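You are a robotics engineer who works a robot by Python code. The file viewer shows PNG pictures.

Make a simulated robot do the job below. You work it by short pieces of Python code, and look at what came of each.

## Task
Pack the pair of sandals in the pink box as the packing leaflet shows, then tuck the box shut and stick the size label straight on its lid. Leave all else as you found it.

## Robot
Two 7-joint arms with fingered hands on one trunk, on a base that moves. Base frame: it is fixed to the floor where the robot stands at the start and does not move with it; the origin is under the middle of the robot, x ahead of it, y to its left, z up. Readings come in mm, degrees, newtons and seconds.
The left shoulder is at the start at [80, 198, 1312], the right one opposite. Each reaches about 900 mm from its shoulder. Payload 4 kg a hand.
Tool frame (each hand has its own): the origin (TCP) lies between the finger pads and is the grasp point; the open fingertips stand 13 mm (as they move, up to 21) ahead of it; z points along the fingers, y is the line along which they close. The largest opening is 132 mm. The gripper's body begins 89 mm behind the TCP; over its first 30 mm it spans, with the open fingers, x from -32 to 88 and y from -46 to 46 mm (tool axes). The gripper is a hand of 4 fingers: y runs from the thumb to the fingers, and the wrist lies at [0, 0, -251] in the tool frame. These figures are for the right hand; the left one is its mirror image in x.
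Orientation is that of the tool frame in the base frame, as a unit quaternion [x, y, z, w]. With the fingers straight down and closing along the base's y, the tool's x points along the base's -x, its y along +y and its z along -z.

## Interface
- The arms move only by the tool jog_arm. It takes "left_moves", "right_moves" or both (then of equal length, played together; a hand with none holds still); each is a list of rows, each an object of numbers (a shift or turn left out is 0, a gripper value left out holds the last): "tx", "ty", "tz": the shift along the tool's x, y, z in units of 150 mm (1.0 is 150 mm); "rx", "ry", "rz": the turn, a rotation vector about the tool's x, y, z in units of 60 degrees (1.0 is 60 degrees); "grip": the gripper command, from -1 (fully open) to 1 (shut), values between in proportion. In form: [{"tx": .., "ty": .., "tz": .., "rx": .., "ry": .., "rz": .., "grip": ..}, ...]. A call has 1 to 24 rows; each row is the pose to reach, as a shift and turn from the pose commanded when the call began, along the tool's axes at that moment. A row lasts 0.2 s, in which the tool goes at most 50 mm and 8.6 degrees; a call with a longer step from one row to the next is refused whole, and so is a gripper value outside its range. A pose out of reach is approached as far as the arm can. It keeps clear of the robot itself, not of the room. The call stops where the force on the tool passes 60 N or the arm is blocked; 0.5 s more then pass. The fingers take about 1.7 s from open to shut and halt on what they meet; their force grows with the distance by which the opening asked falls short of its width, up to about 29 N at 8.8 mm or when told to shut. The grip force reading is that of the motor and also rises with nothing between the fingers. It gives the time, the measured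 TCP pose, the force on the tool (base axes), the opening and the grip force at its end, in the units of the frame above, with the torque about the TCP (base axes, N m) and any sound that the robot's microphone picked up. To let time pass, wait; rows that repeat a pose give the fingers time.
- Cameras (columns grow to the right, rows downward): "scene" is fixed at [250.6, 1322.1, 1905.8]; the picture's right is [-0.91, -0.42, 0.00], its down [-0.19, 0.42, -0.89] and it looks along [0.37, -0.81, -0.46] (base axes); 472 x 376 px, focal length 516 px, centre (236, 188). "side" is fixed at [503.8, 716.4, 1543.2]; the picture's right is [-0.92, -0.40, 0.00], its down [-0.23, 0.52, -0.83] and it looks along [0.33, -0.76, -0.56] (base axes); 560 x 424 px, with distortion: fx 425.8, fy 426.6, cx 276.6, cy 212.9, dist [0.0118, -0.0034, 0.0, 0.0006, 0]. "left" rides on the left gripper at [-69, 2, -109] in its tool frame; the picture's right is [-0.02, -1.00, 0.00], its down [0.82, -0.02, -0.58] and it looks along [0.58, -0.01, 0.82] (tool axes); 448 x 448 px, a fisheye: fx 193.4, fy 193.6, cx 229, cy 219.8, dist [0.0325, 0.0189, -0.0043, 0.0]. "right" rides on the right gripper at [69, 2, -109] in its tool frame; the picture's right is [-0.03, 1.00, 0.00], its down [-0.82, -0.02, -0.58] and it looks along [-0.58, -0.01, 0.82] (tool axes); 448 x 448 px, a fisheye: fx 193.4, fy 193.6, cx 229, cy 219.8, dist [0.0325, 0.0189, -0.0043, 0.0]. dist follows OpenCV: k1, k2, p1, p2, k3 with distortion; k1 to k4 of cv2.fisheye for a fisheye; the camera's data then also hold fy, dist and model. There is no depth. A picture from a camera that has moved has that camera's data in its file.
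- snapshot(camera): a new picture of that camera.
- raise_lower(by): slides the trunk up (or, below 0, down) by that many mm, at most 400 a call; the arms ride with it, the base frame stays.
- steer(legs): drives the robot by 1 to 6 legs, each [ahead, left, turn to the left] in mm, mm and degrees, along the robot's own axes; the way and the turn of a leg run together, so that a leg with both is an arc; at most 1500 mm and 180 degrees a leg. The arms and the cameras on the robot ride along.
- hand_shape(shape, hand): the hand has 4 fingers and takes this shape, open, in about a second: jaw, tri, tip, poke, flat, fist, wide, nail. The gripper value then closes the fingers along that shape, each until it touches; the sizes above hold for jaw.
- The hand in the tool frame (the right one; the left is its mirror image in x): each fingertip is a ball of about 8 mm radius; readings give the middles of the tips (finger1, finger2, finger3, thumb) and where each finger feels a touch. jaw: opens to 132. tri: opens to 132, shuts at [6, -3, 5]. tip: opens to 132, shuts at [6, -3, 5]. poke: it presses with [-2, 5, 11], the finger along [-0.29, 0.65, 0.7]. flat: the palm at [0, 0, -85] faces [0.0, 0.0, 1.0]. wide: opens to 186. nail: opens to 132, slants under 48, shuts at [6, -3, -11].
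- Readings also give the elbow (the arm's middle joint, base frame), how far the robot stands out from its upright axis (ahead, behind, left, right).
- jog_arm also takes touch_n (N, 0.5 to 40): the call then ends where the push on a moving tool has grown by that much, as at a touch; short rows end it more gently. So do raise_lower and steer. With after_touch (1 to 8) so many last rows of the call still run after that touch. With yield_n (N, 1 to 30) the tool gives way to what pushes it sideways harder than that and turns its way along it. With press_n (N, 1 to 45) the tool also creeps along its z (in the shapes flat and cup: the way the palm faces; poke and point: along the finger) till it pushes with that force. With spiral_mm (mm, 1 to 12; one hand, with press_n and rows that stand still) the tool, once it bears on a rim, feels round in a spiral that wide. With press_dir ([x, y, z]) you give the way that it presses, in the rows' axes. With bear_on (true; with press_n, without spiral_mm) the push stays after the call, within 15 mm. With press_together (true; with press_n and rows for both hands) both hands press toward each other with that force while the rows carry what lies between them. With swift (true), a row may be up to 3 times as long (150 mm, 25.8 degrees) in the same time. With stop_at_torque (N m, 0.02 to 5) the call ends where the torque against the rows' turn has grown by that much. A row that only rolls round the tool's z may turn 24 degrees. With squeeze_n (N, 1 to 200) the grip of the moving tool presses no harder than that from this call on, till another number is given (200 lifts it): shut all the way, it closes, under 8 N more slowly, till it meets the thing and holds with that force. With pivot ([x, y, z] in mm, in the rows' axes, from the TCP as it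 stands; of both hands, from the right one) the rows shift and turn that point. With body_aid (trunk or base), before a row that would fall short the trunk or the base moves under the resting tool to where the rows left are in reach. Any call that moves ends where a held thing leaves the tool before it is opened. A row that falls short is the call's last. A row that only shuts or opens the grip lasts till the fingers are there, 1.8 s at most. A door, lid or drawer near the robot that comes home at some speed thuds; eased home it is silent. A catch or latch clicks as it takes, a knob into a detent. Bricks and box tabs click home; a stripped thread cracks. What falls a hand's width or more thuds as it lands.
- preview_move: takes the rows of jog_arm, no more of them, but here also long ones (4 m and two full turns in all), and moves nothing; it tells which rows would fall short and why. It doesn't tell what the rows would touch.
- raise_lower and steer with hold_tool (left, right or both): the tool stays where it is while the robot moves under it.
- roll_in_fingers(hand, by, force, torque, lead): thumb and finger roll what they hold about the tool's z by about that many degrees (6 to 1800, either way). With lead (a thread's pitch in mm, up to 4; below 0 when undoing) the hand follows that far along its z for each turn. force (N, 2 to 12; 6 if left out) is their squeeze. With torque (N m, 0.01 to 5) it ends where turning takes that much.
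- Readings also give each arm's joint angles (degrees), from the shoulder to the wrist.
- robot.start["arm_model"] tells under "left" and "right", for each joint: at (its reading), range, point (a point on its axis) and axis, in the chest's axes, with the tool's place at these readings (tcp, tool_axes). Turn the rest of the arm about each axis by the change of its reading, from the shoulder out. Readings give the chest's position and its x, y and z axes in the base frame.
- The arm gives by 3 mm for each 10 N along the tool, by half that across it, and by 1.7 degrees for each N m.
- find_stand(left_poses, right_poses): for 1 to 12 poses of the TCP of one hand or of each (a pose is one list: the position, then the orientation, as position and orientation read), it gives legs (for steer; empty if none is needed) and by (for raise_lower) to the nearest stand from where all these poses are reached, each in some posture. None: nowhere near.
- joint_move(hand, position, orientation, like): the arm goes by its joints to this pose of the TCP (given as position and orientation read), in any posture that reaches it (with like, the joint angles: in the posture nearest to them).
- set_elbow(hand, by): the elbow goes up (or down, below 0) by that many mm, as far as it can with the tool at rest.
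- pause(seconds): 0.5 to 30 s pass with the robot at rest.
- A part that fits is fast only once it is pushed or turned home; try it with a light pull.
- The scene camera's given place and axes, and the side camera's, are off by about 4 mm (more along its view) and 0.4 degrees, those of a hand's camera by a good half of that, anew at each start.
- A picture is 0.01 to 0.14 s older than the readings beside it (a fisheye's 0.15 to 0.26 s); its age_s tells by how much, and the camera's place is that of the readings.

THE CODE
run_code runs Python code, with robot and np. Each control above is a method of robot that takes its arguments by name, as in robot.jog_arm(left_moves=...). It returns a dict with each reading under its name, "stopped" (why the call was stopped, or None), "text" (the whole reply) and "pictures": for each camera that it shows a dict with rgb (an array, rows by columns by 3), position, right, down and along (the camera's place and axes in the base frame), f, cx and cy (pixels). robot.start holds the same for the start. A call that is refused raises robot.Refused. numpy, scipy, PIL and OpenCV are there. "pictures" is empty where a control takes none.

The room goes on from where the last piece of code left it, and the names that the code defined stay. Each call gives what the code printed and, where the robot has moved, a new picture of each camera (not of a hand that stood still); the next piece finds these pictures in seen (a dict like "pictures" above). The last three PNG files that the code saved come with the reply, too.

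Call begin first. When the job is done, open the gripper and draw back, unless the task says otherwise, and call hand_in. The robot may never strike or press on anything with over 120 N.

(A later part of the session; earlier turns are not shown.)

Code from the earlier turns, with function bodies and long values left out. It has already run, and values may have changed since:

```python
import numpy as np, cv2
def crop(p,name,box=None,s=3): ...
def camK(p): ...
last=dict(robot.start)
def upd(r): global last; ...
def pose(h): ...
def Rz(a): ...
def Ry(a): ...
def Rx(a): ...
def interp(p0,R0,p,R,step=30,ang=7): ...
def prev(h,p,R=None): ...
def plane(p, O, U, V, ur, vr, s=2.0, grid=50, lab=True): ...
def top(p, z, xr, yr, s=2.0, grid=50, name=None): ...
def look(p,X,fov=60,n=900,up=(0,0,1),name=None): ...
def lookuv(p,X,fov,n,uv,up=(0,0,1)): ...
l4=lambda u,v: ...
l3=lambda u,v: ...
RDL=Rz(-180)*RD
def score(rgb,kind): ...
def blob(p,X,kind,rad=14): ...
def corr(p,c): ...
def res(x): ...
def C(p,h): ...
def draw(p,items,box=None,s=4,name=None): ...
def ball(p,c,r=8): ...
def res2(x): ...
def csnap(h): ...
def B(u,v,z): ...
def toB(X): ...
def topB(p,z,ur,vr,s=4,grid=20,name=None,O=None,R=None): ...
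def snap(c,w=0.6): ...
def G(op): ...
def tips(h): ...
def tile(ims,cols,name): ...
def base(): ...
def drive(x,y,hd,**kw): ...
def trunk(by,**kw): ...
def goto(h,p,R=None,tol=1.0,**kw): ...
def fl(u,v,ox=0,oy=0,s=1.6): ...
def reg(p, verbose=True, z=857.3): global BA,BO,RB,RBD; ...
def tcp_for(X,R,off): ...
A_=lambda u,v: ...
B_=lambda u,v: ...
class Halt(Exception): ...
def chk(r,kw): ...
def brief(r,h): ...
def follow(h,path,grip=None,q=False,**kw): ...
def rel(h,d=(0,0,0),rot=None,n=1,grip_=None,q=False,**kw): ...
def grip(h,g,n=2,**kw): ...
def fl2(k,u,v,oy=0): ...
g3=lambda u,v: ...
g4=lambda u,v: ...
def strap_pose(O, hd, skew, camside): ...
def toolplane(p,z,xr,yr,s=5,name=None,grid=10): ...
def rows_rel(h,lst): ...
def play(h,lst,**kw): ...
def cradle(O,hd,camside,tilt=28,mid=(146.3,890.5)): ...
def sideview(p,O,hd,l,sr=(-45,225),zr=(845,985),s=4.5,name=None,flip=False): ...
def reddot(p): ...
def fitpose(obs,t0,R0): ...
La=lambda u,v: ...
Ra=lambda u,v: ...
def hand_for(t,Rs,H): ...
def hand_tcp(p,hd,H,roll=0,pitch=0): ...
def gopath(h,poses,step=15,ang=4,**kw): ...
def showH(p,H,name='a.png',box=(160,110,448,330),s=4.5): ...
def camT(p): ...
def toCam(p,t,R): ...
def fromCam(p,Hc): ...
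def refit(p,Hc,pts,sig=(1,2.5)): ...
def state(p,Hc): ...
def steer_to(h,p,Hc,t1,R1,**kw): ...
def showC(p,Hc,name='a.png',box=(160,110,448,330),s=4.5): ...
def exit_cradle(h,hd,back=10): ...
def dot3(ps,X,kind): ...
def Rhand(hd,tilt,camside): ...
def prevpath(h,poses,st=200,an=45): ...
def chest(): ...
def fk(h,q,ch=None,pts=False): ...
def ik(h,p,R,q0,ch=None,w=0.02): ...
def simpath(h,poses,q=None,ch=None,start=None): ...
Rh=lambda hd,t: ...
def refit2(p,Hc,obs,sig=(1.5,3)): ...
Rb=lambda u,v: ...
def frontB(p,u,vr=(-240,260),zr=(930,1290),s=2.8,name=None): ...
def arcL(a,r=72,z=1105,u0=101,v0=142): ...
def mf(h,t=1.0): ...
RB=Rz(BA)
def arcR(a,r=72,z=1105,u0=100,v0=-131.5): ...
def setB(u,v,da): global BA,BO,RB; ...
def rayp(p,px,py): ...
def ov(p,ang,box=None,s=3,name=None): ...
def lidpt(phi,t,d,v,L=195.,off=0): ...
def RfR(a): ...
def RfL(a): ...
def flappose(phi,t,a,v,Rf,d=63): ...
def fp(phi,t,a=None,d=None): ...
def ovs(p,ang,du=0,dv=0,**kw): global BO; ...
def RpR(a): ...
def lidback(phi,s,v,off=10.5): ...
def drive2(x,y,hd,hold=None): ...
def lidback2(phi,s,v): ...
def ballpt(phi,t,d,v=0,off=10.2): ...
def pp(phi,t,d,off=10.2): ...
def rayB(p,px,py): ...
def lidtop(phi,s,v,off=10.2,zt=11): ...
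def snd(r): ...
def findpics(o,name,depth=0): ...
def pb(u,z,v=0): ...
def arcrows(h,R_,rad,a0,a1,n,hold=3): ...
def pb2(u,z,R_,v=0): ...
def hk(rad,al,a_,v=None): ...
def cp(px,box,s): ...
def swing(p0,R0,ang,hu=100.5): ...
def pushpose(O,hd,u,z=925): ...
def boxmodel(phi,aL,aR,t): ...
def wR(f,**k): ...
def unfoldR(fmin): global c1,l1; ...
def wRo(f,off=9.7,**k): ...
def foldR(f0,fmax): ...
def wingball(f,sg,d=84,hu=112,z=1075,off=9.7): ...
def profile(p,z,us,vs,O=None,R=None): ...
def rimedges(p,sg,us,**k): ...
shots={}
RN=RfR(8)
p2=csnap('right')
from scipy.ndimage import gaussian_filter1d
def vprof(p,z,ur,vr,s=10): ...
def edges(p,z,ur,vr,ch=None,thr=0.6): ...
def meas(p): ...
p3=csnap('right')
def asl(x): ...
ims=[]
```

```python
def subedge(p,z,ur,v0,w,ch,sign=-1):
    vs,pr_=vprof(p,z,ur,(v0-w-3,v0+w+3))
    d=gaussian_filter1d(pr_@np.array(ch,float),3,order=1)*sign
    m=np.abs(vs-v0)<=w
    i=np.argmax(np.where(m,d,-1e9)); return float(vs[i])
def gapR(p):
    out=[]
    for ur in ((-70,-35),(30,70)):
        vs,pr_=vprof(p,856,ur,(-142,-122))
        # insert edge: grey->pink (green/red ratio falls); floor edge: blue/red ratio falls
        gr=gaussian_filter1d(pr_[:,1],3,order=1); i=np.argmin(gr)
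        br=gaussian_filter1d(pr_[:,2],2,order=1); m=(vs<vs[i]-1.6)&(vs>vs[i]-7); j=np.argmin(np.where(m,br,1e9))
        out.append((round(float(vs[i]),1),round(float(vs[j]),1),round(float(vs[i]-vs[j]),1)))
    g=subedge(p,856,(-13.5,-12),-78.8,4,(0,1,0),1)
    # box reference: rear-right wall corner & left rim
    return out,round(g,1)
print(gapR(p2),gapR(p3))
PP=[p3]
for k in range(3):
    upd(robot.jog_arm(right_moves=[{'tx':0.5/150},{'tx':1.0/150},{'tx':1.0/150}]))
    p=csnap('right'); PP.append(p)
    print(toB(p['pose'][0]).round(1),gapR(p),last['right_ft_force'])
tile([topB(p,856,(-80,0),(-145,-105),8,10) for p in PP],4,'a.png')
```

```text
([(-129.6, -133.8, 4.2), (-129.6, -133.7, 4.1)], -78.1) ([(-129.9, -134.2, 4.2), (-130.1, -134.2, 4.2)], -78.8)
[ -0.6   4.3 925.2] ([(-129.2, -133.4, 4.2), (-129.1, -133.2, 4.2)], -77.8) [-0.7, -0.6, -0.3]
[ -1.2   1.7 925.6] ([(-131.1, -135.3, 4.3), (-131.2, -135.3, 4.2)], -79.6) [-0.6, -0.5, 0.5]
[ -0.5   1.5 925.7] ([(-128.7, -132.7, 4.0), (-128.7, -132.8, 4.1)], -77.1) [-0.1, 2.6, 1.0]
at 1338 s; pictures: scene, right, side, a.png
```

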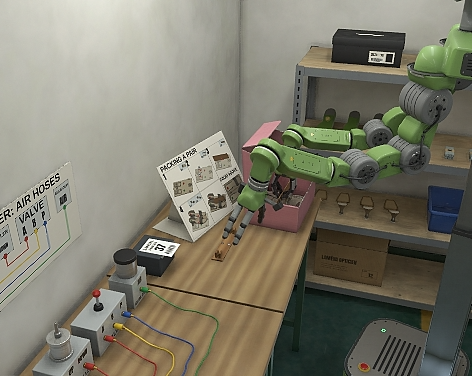

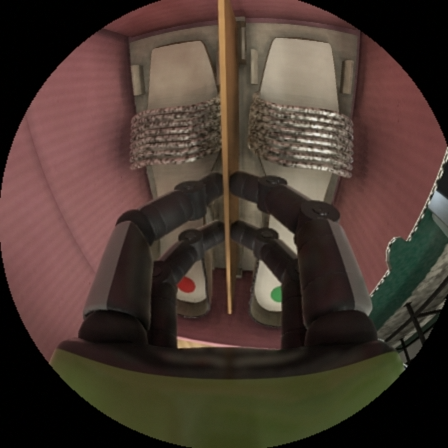

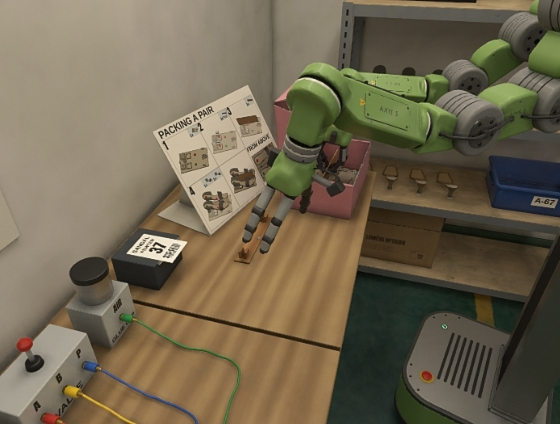

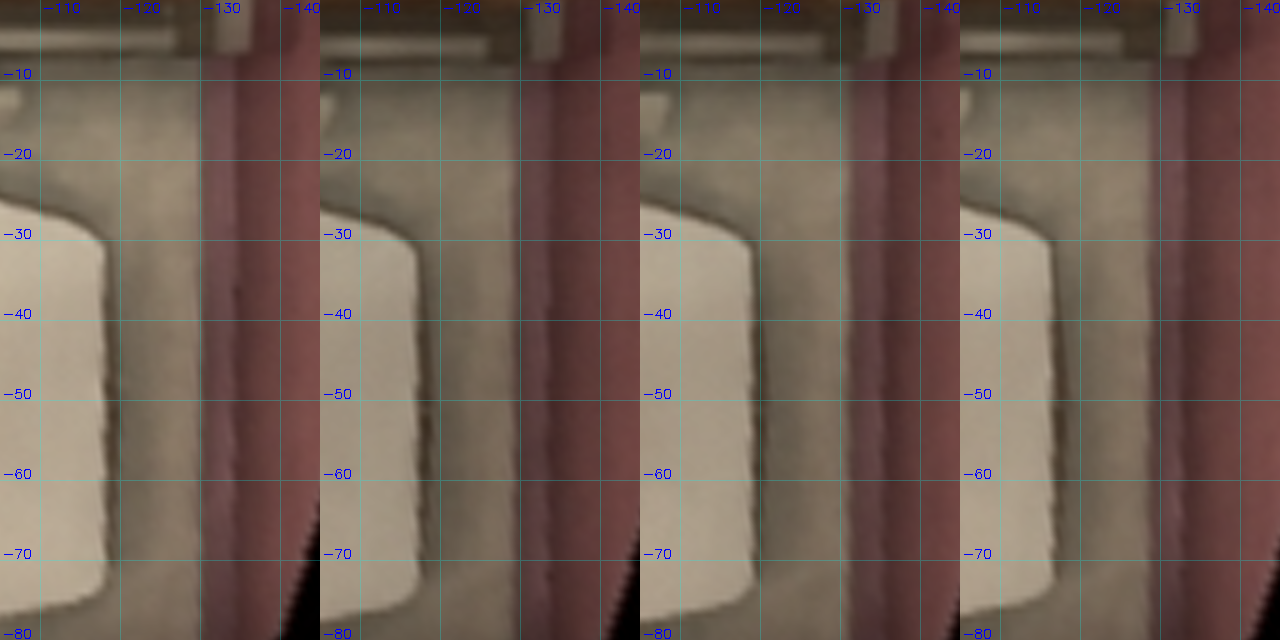

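```python
mf('right')
def rawgap(p,pref):
    q=dict(pref); q['rgb']=p['rgb']; return gapR(q)
print([rawgap(p,p3) for p in PP])
upd(robot.jog_arm(right_moves=[{'tx':0.5/150},{'tx':1.0/150},{'tx':1.0/150}]))
p=csnap('right'); PP.append(p); print(rawgap(p,p3)); mf('right')
```

```text
mean [-0.69, 2.56, 0.81] M [0.02, 0.02, 0.0] op 2.0 touch [[18.2, 1.8, 4.9], [-17.9, 2.1, 5.9], [-18.1, -2.3, 3.6], [17.4, -2.0, 3.8]]
[([(-129.9, -134.2, 4.2), (-130.1, -134.2, 4.2)], -78.8), ([(-128.6, -132.8, 4.2), (-128.6, -132.8, 4.3)], -77.1), ([(-127.8, -132.1, 4.3), (-127.8, -132.1, 4.2)], -76.2), ([(-127.0, -131.2, 4.1), (-127.2, -131.2, 4.0)], -75.5)]
([(-127.0, -131.2, 4.1), (-127.2, -131.2, 4.0)], -75.5)
  mean [-0.25, 2.43, 0.79] M [0.03, 0.01, -0.01] op 2.0 touch [[17.6, 2.3, 5.3], [-18.9, 1.6, 6.7], [-17.7, -2.5, 4.2], [17.9, -2.1, 3.3]]
at 1342 s; pictures: scene, side
```

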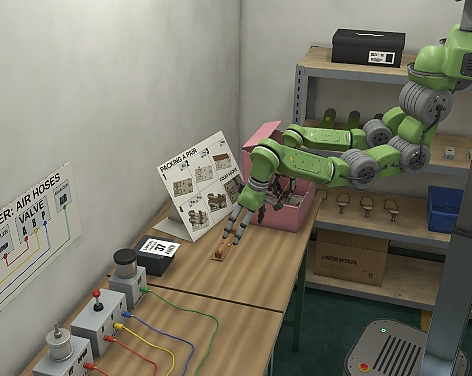

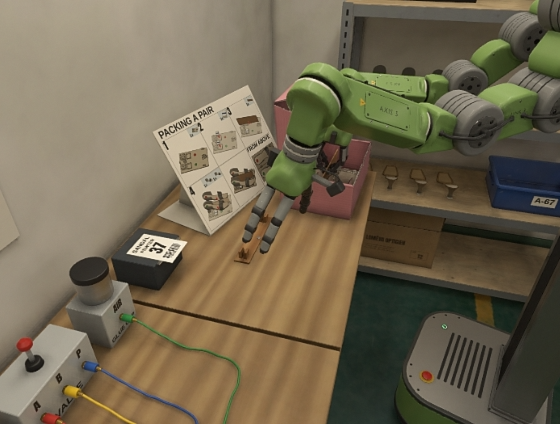

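```python
RH=RB*Ry(-10)*Rx(-15)*Rz(-90)*RDL
def hp(u,v,z): return (B(u,v,z)-RH.apply([18,0,5]),RH)
path=[(B(-35,330,1085),RH),hp(-35,170,1020),hp(-35,142.5,985)]
prevpath('left',path)
```

```text
[2, 3, 4] every row is in reach
at 1342 s; pictures: scene, side
```

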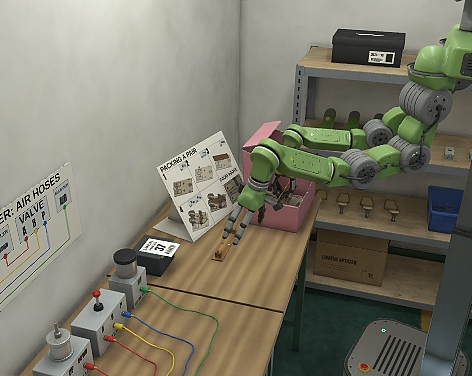

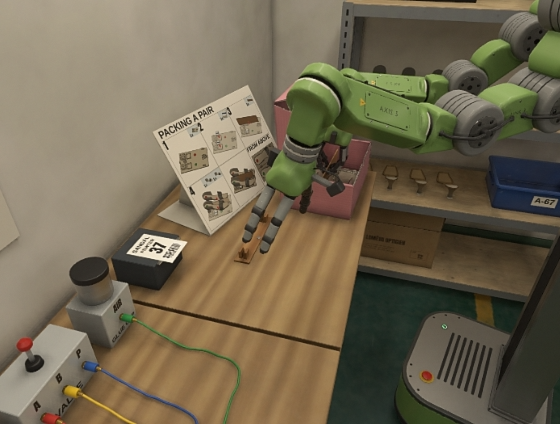

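```python
upd(robot.jog_arm(right_moves=[{'tx':-1.0/150}]*2))
grip('right',G(14),3)
gopath('left',path[:1],step=30,ang=6,grip=G(3))
gopath('left',path[1:],step=15,grip=G(3))
pl=csnap('left'); crop(pl,'a.png',None,2.4)
topB(pl,958.5,(-120,60),(80,220),5,20,'b.png')
print(toB(pose('right')[0]),toB(pose('left')[0]))
```

```text
right p [ 820.4 -391.9  925.4] z [ 0.14  0.01 -0.99] y [-0.99 -0.07 -0.14] F [-0.5  0.1  0.8] M [ 0.   -0.02  0.  ] open 14.3 gf 0.0 
left p [ 761.8  -68.  1085.5] z [ 0.19 -0.25 -0.95] y [-0.98 -0.07 -0.18] F [-0.3  0.1  0.7] M [-0.02 -0.01  0.  ] open 56.5 gf 0.1 
left p [ 773.5 -234.3  985.3] z [ 0.19 -0.25 -0.95] y [-0.98 -0.07 -0.17] F [0.8 0.5 0.5] M [ 0.02 -0.01 -0.02] open 2.9 gf 0.0 
[ -0.25   1.22 925.4 ] [-35.94 161.7  984.8 ]
at 1351 s; pictures: scene, right, left, side, a.png, b.png
```

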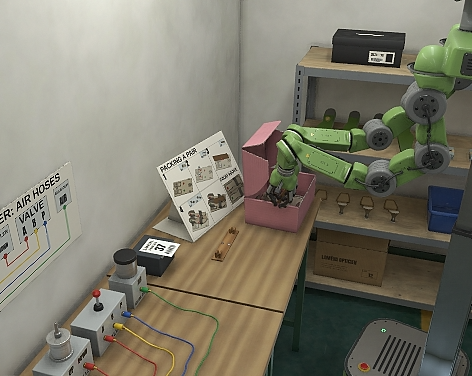

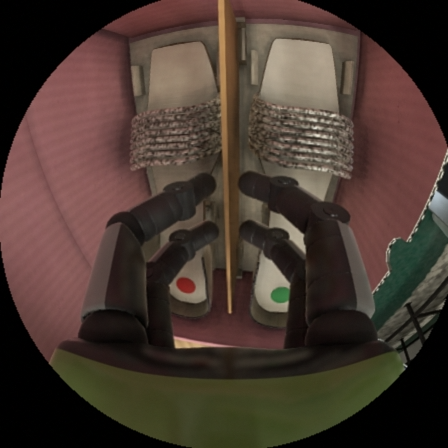

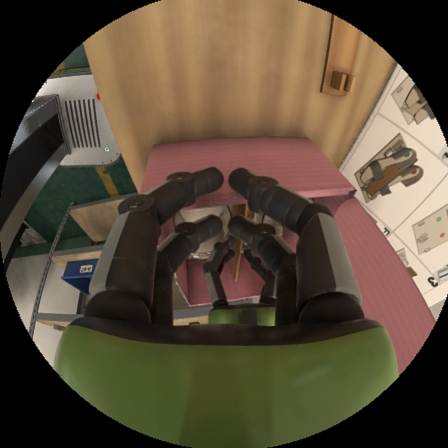

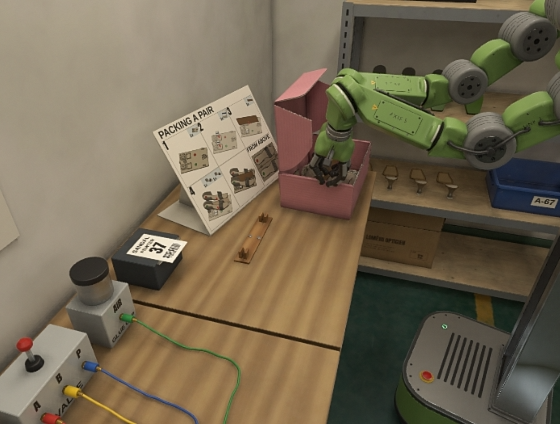

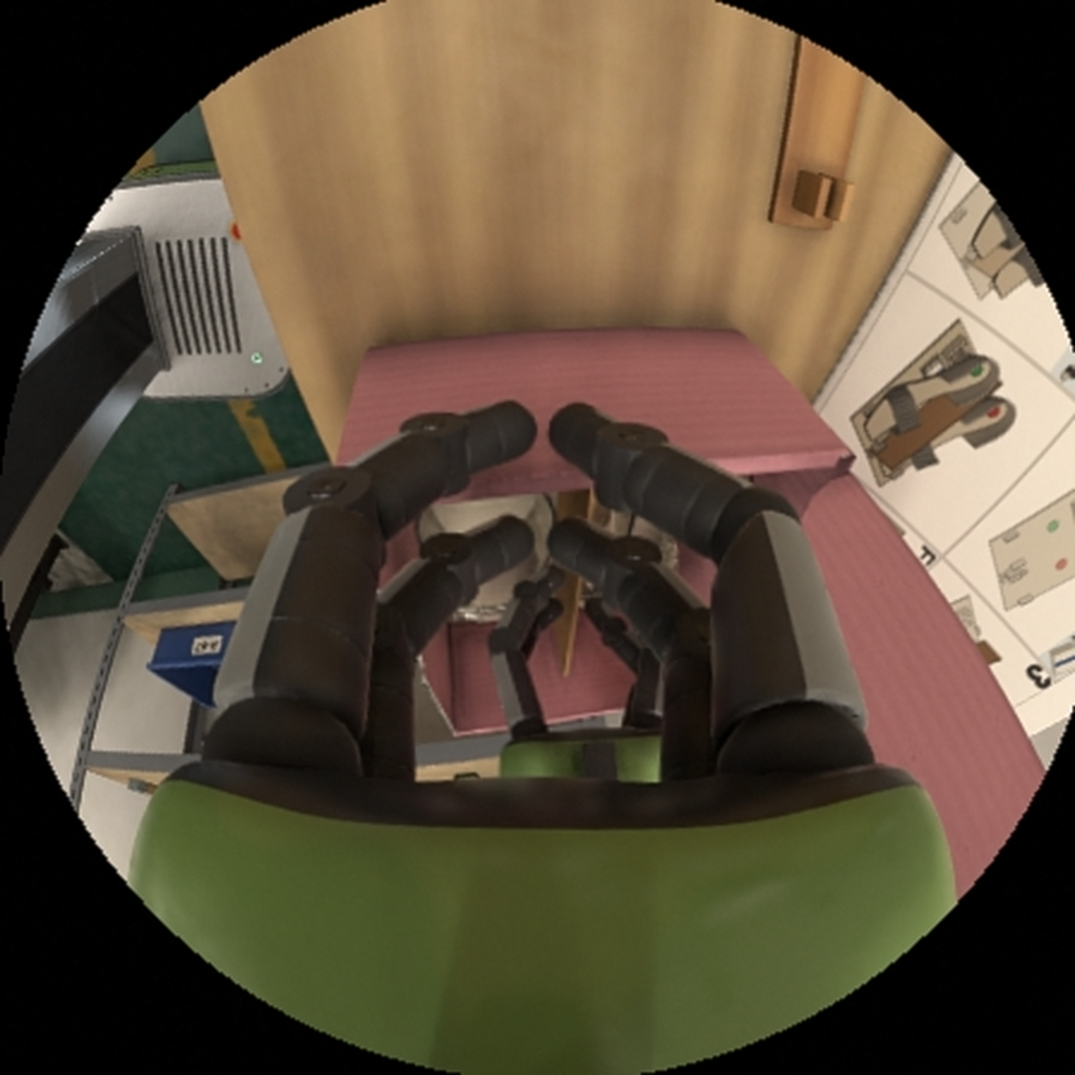

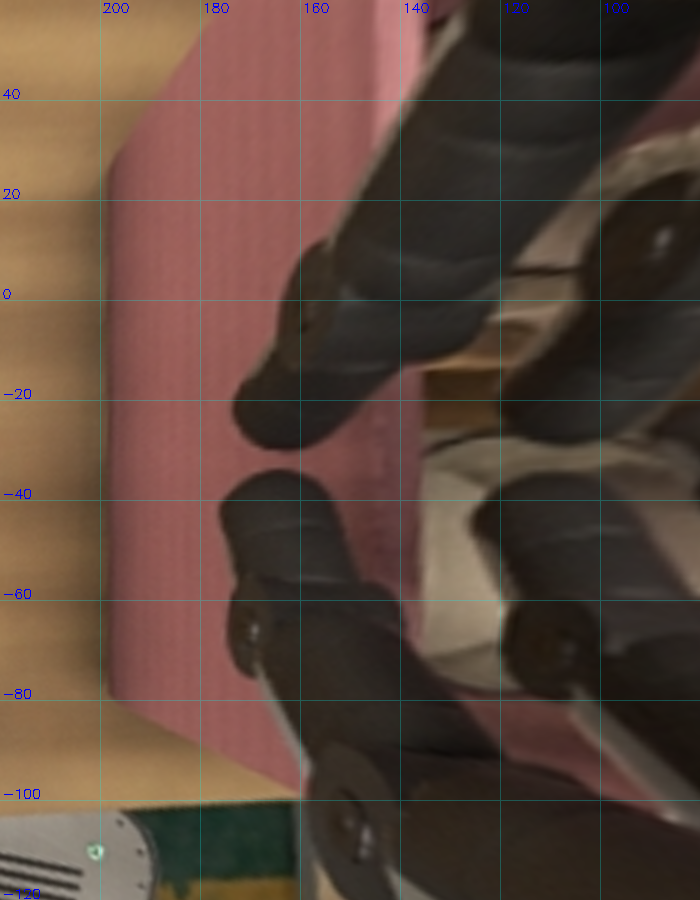

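```python
gopath('left',[hp(-35,141.5,974)],step=5)
gopath('left',[hp(-35,141.5,960)],step=1.5,touch_n=5)
mf('left')
print(toB(pose('left')[0]+pose('left')[1].apply([18,0,5])))
```

```text
left p [ 774.7 -235.8  973.8] z [ 0.19 -0.25 -0.95] y [-0.98 -0.07 -0.17] F [ 1.1  0.2 -1.1] M [-0.02 -0.03  0.02] open 2.9 gf 0.0 
left p [ 774.9 -235.   972.5] z [ 0.18 -0.25 -0.95] y [-0.98 -0.07 -0.17] F [-0.9  0.   2.1] M [-0.06  0.02 -0.01] open 2.8 gf 0.1 STOP: stopped in row 5 (left hand): the force on the tool changed by as much as was asked; the commanded pose now li
    touch [None, [13.7, 7.8, 13.9], None, None]
  mean [-0.61, -0.01, 2.89] M [-0.03, 0.0, 0.01] op 3.2 touch [None, [14.2, 6.8, 13.6], None, None]
[-34.55 142.32 972.34]
at 1355 s; pictures: scene, left, side
```

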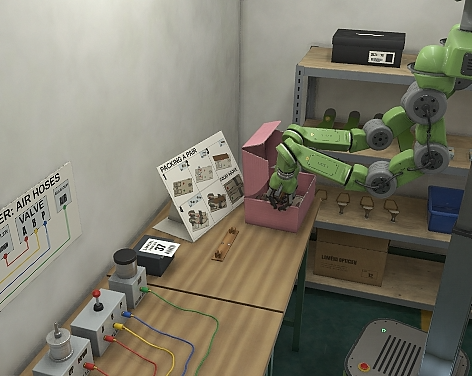

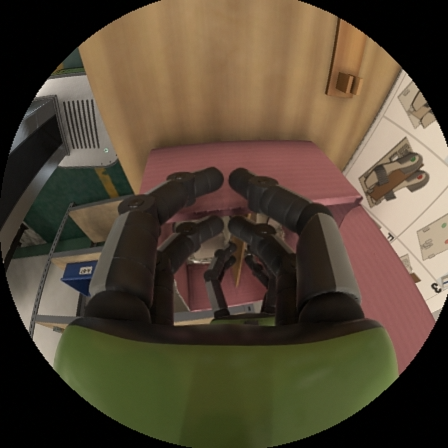

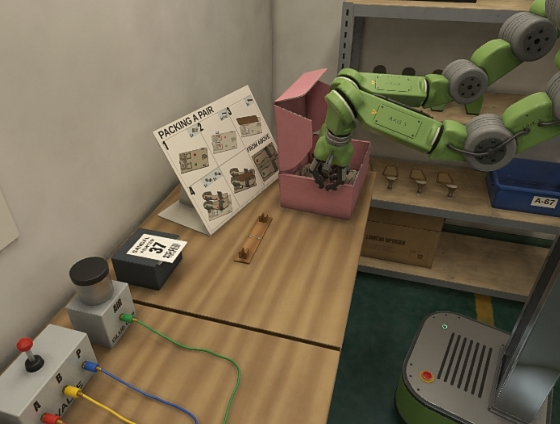

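```python
def relB(h,d,n=2):
    R_=pose(h)[1]; t=R_.inv().apply(RB.apply(d))/150
    return upd(robot.jog_arm(**{h+'_moves':[{'tx':float(t[0]*min(1,(i+1)/n)),'ty':float(t[1]*min(1,(i+1)/n)),'tz':float(t[2]*min(1,(i+1)/n))} for i in range(n+1)]}))
relB('left',[0,0,-2.0]); mf('left')
grip('right',G(7),2,squeeze_n=8)
grip('right',G(0.3),4,squeeze_n=8)
mf('right'); mf('left',0.5)
p4=csnap('right'); print(rawgap(p4,p3))
relB('right',[0,-1.5,0]); mf('right'); p=csnap('right'); print(rawgap(p,p3))
```

```text
mean [-1.55, 0.82, 6.5] M [-0.12, 0.01, -0.05] op 3.1 touch [None, [13.5, 7.3, 13.8], None, None]
right p [ 820.  -392.7  925.3] z [ 0.14  0.01 -0.99] y [-0.99 -0.07 -0.14] F [-0.1  0.7  0.1] M [ 0.    0.01 -0.01] open 7.3 gf 3.5 
    touch [[18.7, 0.9, 3.9], [-18.0, 1.0, 4.5], [-17.9, -1.8, 2.8], [18.4, -2.3, 2.7]]
right p [ 820.  -392.7  925.2] z [ 0.14  0.01 -0.99] y [-0.99 -0.07 -0.14] F [-0.6 -0.6 -0.3] M [-0.02  0.02 -0.03] open 6.3 gf 7.7 
    touch [[18.3, 1.1, 3.6], [-17.9, 1.4, 4.3], [-18.0, -1.7, 2.3], [17.9, -1.7, 2.5]]
  mean [-0.42, -0.08, 0.32] M [-0.01, 0.01, -0.01] op 6.3 touch [[18.4, 1.1, 3.3], [-18.2, 0.9, 3.7], [-18.9, -2.0, 2.5], [18.0, -1.7, 2.8]]
  mean [0.89, 0.29, 6.88] M [-0.1, 0.03, 0.01] op 3.0 touch [None, [15.1, 8.9, 13.8], None, None]
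([(-126.7, -130.8, 4.2), (-126.5, -130.8, 4.2)], -75.2)
  mean [-0.63, 1.74, 0.51] M [0.0, 0.0, -0.02] op 6.3 touch [[17.6, 1.7, 3.7], [-18.2, 0.7, 4.3], [-18.2, -0.8, 3.7], [17.6, -1.9, 2.7]]
([(-126.2, -130.3, 4.1), (-126.2, -130.2, 4.1)], -74.8)
at 1364 s; pictures: scene, right, side
```

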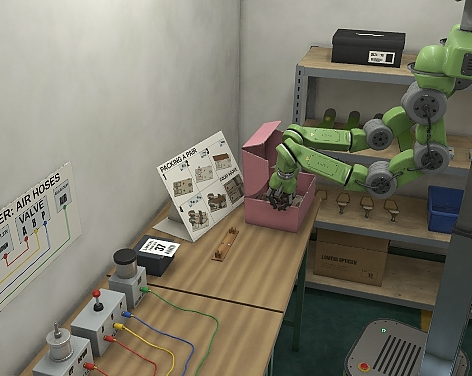

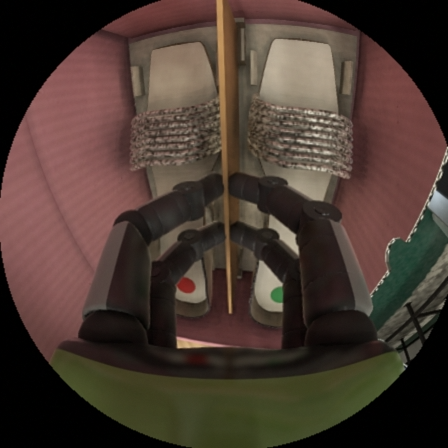

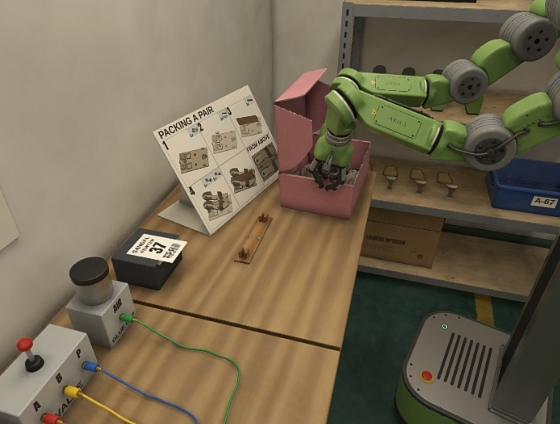

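```python
for k in range(5):
    relB('right',[0,-0.8,0]); r=mf('right',0.8); F=np.array(r['right_mean force']); print('   left',r['left_mean force'])
    p=csnap('right'); g=rawgap(p,p3); print(g)
    if np.hypot(F[0],F[1])>6.5 or g[0][0][2]<3.3: break
```

```text
mean [-0.43, 2.35, 0.28] M [0.08, 0.02, -0.04] op 7.3 touch [[18.5, 1.0, 3.8], [-18.2, 0.9, 4.5], [-18.4, -2.9, 3.0], [18.2, -2.2, 1.6]]
   left [1.04, -0.31, 7.03]
([(-125.8, -129.9, 4.1), (-125.8, -129.8, 4.0)], -74.8)
  mean [-0.61, 2.83, 0.37] M [0.1, 0.04, -0.03] op 7.3 touch [[17.8, 0.4, 3.7], [-18.1, 1.3, 4.7], [-17.7, -1.8, 3.7], [18.1, -2.3, 3.0]]
   left [1.04, -0.83, 6.27]
([(-125.7, -128.6, 2.9), (-125.5, -128.4, 3.0)], -74.8)
at 1369 s; pictures: scene, side
```

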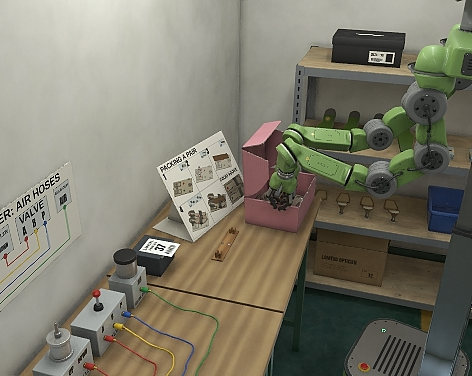

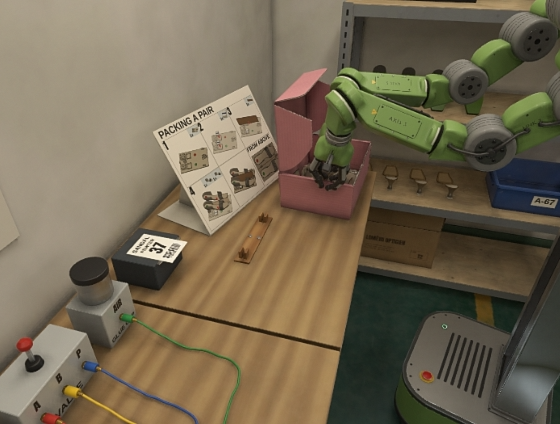

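```python
p5=p
relB('right',[0,-0.5,0]); r=mf('right',0.8); p6=csnap('right'); print(rawgap(p6,p3))
def asref(p,pref):
    q=dict(pref); q['rgb']=p['rgb']; return q
tile([topB(asref(p,p3),856,(-100,100),(-140,-110),6,10) for p in (p3,p4,p5,p6)],4,'a.png')
for p in (p4,p5,p6):
    vs,pr_=vprof(asref(p,p3),856,(-70,-35),(-136,-120))
    print(np.round(pr_[::8,2]).astype(int))
print(np.round(vs[::8],1))
```

```text
mean [-0.63, 3.17, 1.0] M [0.01, 0.03, -0.08] op 7.7 touch [[17.7, 0.6, 4.0], [-18.2, 0.3, 3.6], [-18.0, -2.0, 2.4], [18.7, -1.9, 1.9]]
([(-125.8, -128.6, 2.8), (-125.5, -128.3, 2.8)], -74.8)
[77 80 81 83 85 85 85 84 73 55 54 58 60 57 44 40 43 46 49 52]
[81 83 84 85 85 84 83 67 53 54 54 44 40 42 45 50 54 55 56 57]
[81 83 84 85 85 84 83 71 54 53 52 42 40 42 45 50 54 56 56 58]
[-120.  -120.8 -121.6 -122.4 -123.2 -124.  -124.8 -125.6 -126.4 -127.2
 -128.  -128.8 -129.6 -130.4 -131.2 -132.  -132.8 -133.6 -134.4 -135.2]
at 1371 s; pictures: scene, side, a.png
```

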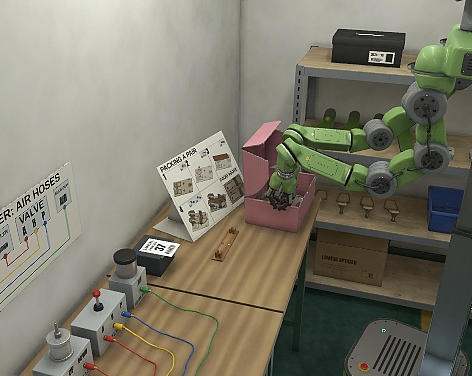

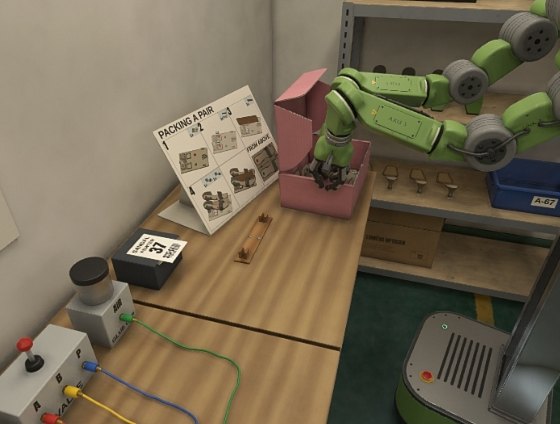

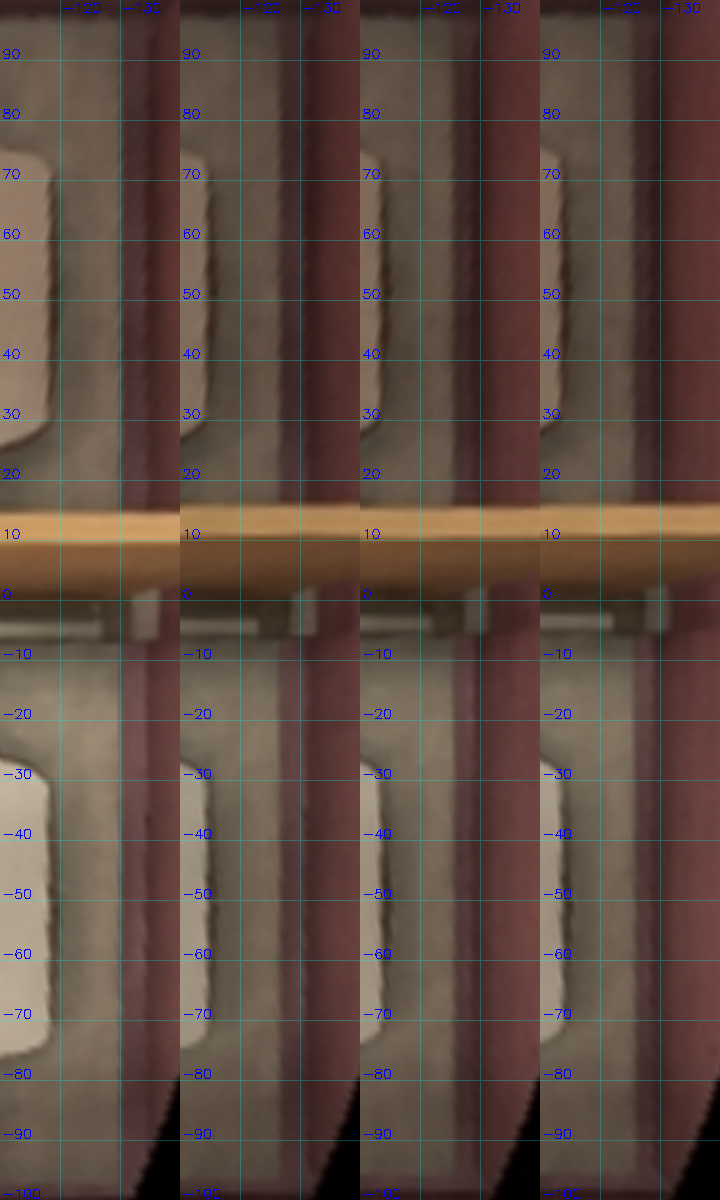

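```python
relB('right',[0,-0.4,0]); r=mf('right',0.8); p7=csnap('right'); print(rawgap(p7,p3))
for p in (p4,p6,p7):
    vs,pr_=vprof(asref(p,p3),856,(-70,-35),(-136,-120))
    print(np.round(pr_[::8,2]).astype(int))
```

```text
mean [-0.48, 2.59, 1.19] M [0.06, 0.01, -0.04] op 7.8 touch [[17.8, 0.2, 4.4], [-17.5, 0.9, 4.2], [-18.6, -1.8, 2.7], [18.3, -2.0, 1.6]]
([(-125.8, -128.7, 2.8), (-125.7, -128.4, 2.8)], -74.8)
[77 80 81 83 85 85 85 84 73 55 54 58 60 57 44 40 43 46 49 52]
[81 83 84 85 85 84 83 71 54 53 52 42 40 42 45 50 54 56 56 58]
[73 75 76 77 77 77 76 67 50 48 48 39 35 37 40 44 48 50 50 52]
at 1374 s; pictures: scene, side
```

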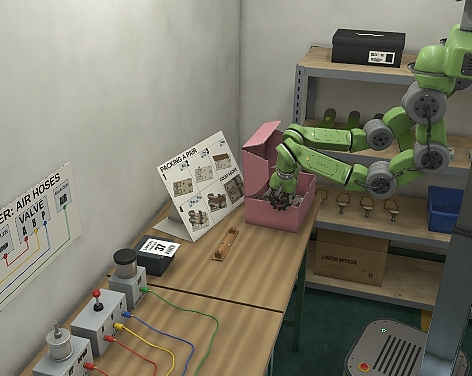

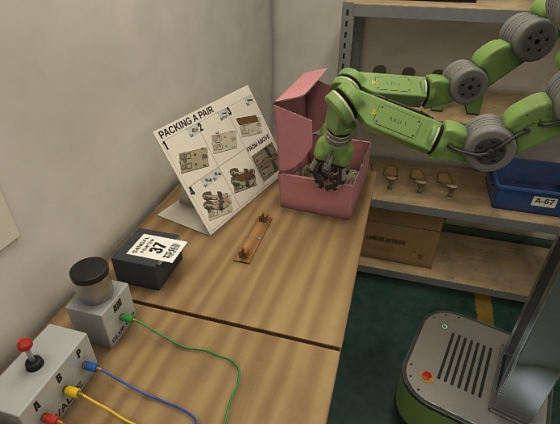

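```python
relB('right',[0,1.8,0]); mf('right',0.6)
grip('right',G(20),3)
p8=csnap('right'); print(gapR(p8))
gopath('right',[(B(-3,0,960),RN),(B(-22,0,1021),RN)],step=12)
gopath('left',[hp(-35,143,985),hp(-40,170,1030),(B(-35,330,1085),RH)],step=15)
```

```text
mean [-0.37, 1.58, 0.57] M [0.02, 0.0, -0.06] op 6.6 touch [[17.6, 1.5, 3.9], [-17.4, 1.0, 4.6], [-18.0, -2.1, 2.5], [18.2, -1.7, 2.7]]
right p [ 820.2 -394.3  924.8] z [ 0.14  0.01 -0.99] y [-0.99 -0.08 -0.14] F [0.1 0.4 0.1] M [ 0.02  0.04 -0.02] open 21.0 gf 0.1 
([(-131.8, -134.8, 3.0), (-131.8, -134.8, 3.0)], -80.3)
right p [ 798.  -394.4 1021.4] z [ 0.14  0.01 -0.99] y [-0.99 -0.07 -0.14] F [-0.3  0.4 -0.8] M [ 0.02  0.01 -0.04] open 21.8 gf 0.1 
left p [ 764.2  -66.3 1082.4] z [ 0.18 -0.24 -0.95] y [-0.98 -0.07 -0.17] F [ 0.5 -0.6 -0.8] M [-0.05  0.01 -0.02] open 2.7 gf 0.0
at 1383 s; pictures: scene, right, left, side
```

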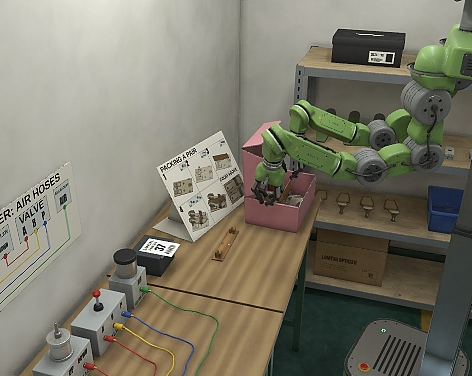

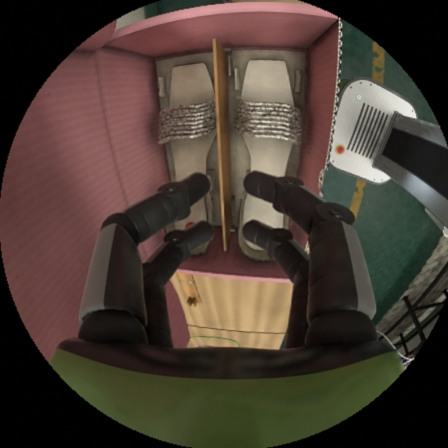

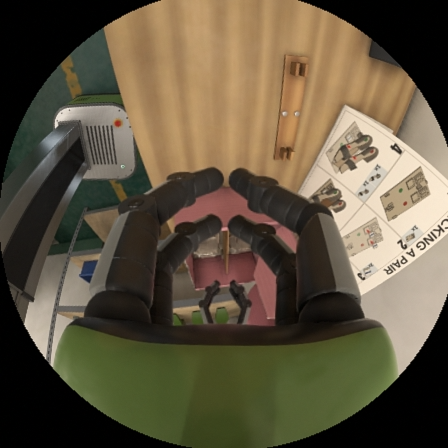

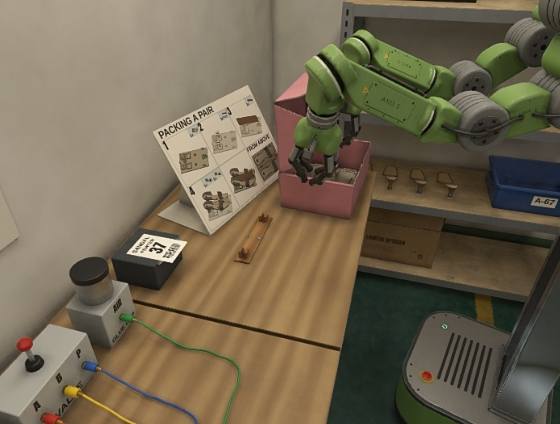

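```python
gopath('left',[(B(-26,500,1085),RB*Ry(-10)*Rz(-40)*RDL)],step=25,ang=6)
gopath('right',[(B(-30,0,1021),RpR(8))],step=20,ang=6,grip=G(40))
shots2={}
for k,v in (('L',136),('R',-134)):
    gopath('right',[(B(-35,v,1020),RpR(8))],step=20)
    shots2[k]=[csnap('right') for _ in range(3)]
ims=[]
for k,vr in (('L',(110,160)),('R',(-160,-110))):
    for p in shots2[k][:1]:
        print(k,toB(p['position']).round(1))
        ims.append(topB(p,872,(-90,30),vr,10,10))
tile(ims,len(ims),'a.png')
```

```text
left p [ 761.   104.4 1084.8] z [ 0.17  0.01 -0.99] y [-0.58 -0.81 -0.11] F [ 0.5 -0.7 -0.3] M [-0.05 -0.01  0.01] open 2.7 gf 0.2 
right p [ 789.4 -395.5 1021.1] z [ 0.14  0.01 -0.99] y [-0.06  1.    0.  ] F [ 0.1 -0.7 -0.1] M [-0.05  0.    0.01] open 40.7 gf 0.1 
right p [ 776.2 -259.5 1019.7] z [ 0.14  0.01 -0.99] y [-0.07  1.    0.  ] F [-0.3  0.   0. ] M [-0.01  0.02  0.02] open 40.8 gf 0.0 
right p [ 794.5 -529.4 1018.8] z [ 0.14  0.01 -0.99] y [-0.07  1.    0.  ] F [-0.8  0.4  0.3] M [-0.01 -0.01  0.01] open 40.8 gf 0.0 
L [-116.2  139.8 1112.3]
R [-116.3 -130.3 1112.2]
at 1398 s; pictures: scene, right, left, side, a.png
```

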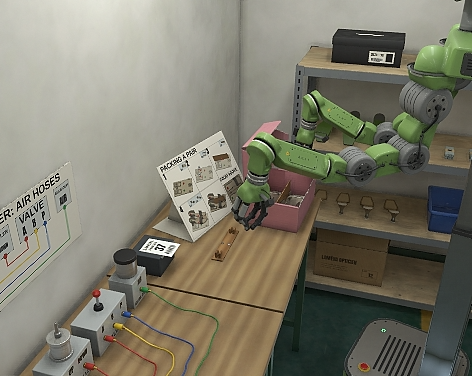

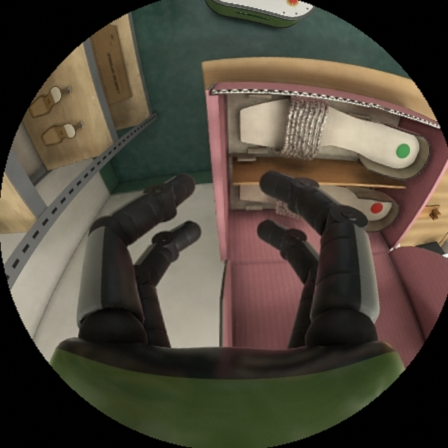

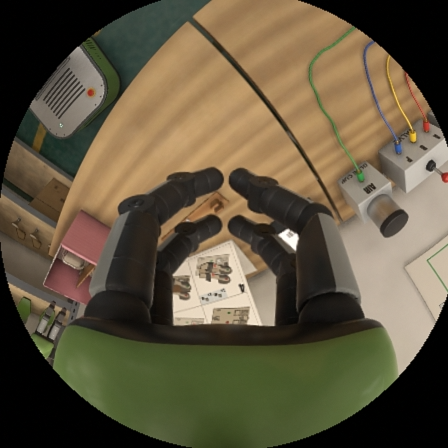

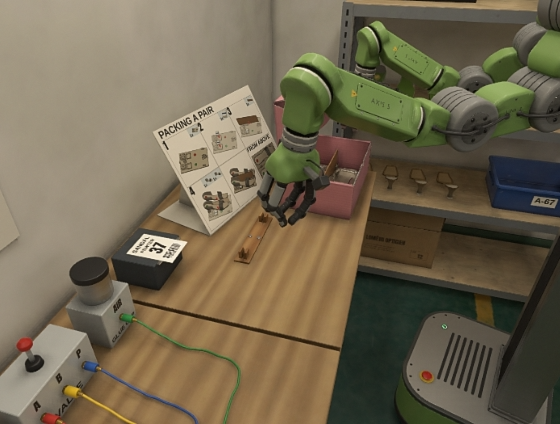

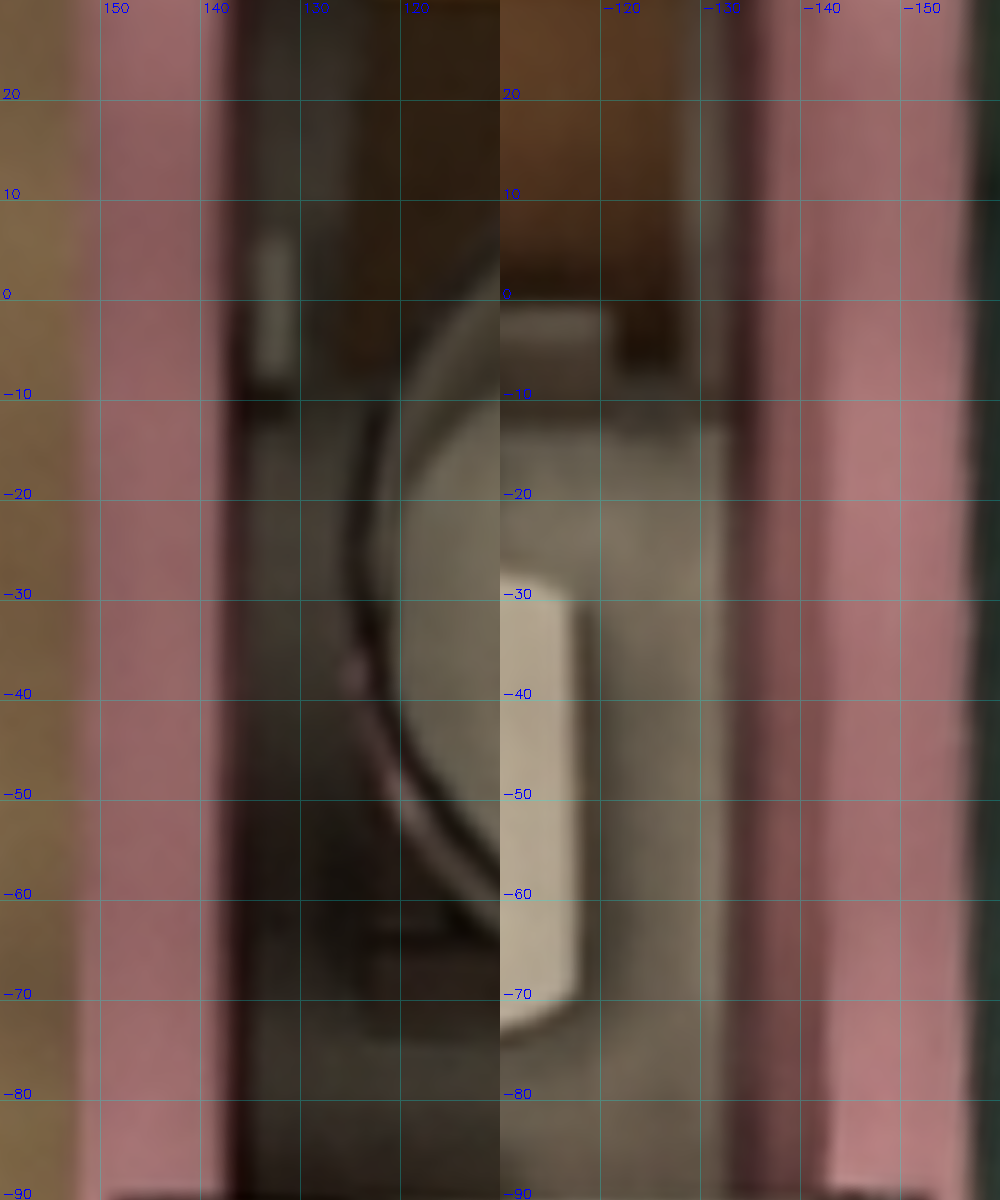

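```python
ims=[]
for k,vr in (('L',(115,165)),('R',(-165,-115))):
    p=shots2[k][0]
    ims.append(frontB(p,13,vr,(940,1080),8))
tile(ims,2,'a.png')
crop(shots2['L'][0],'b.png',(150,180,310,360),6); crop(shots2['R'][0],'c.png',(150,180,310,360),6)
```

```text
at 1398 s; pictures: a.png, b.png, c.png
```

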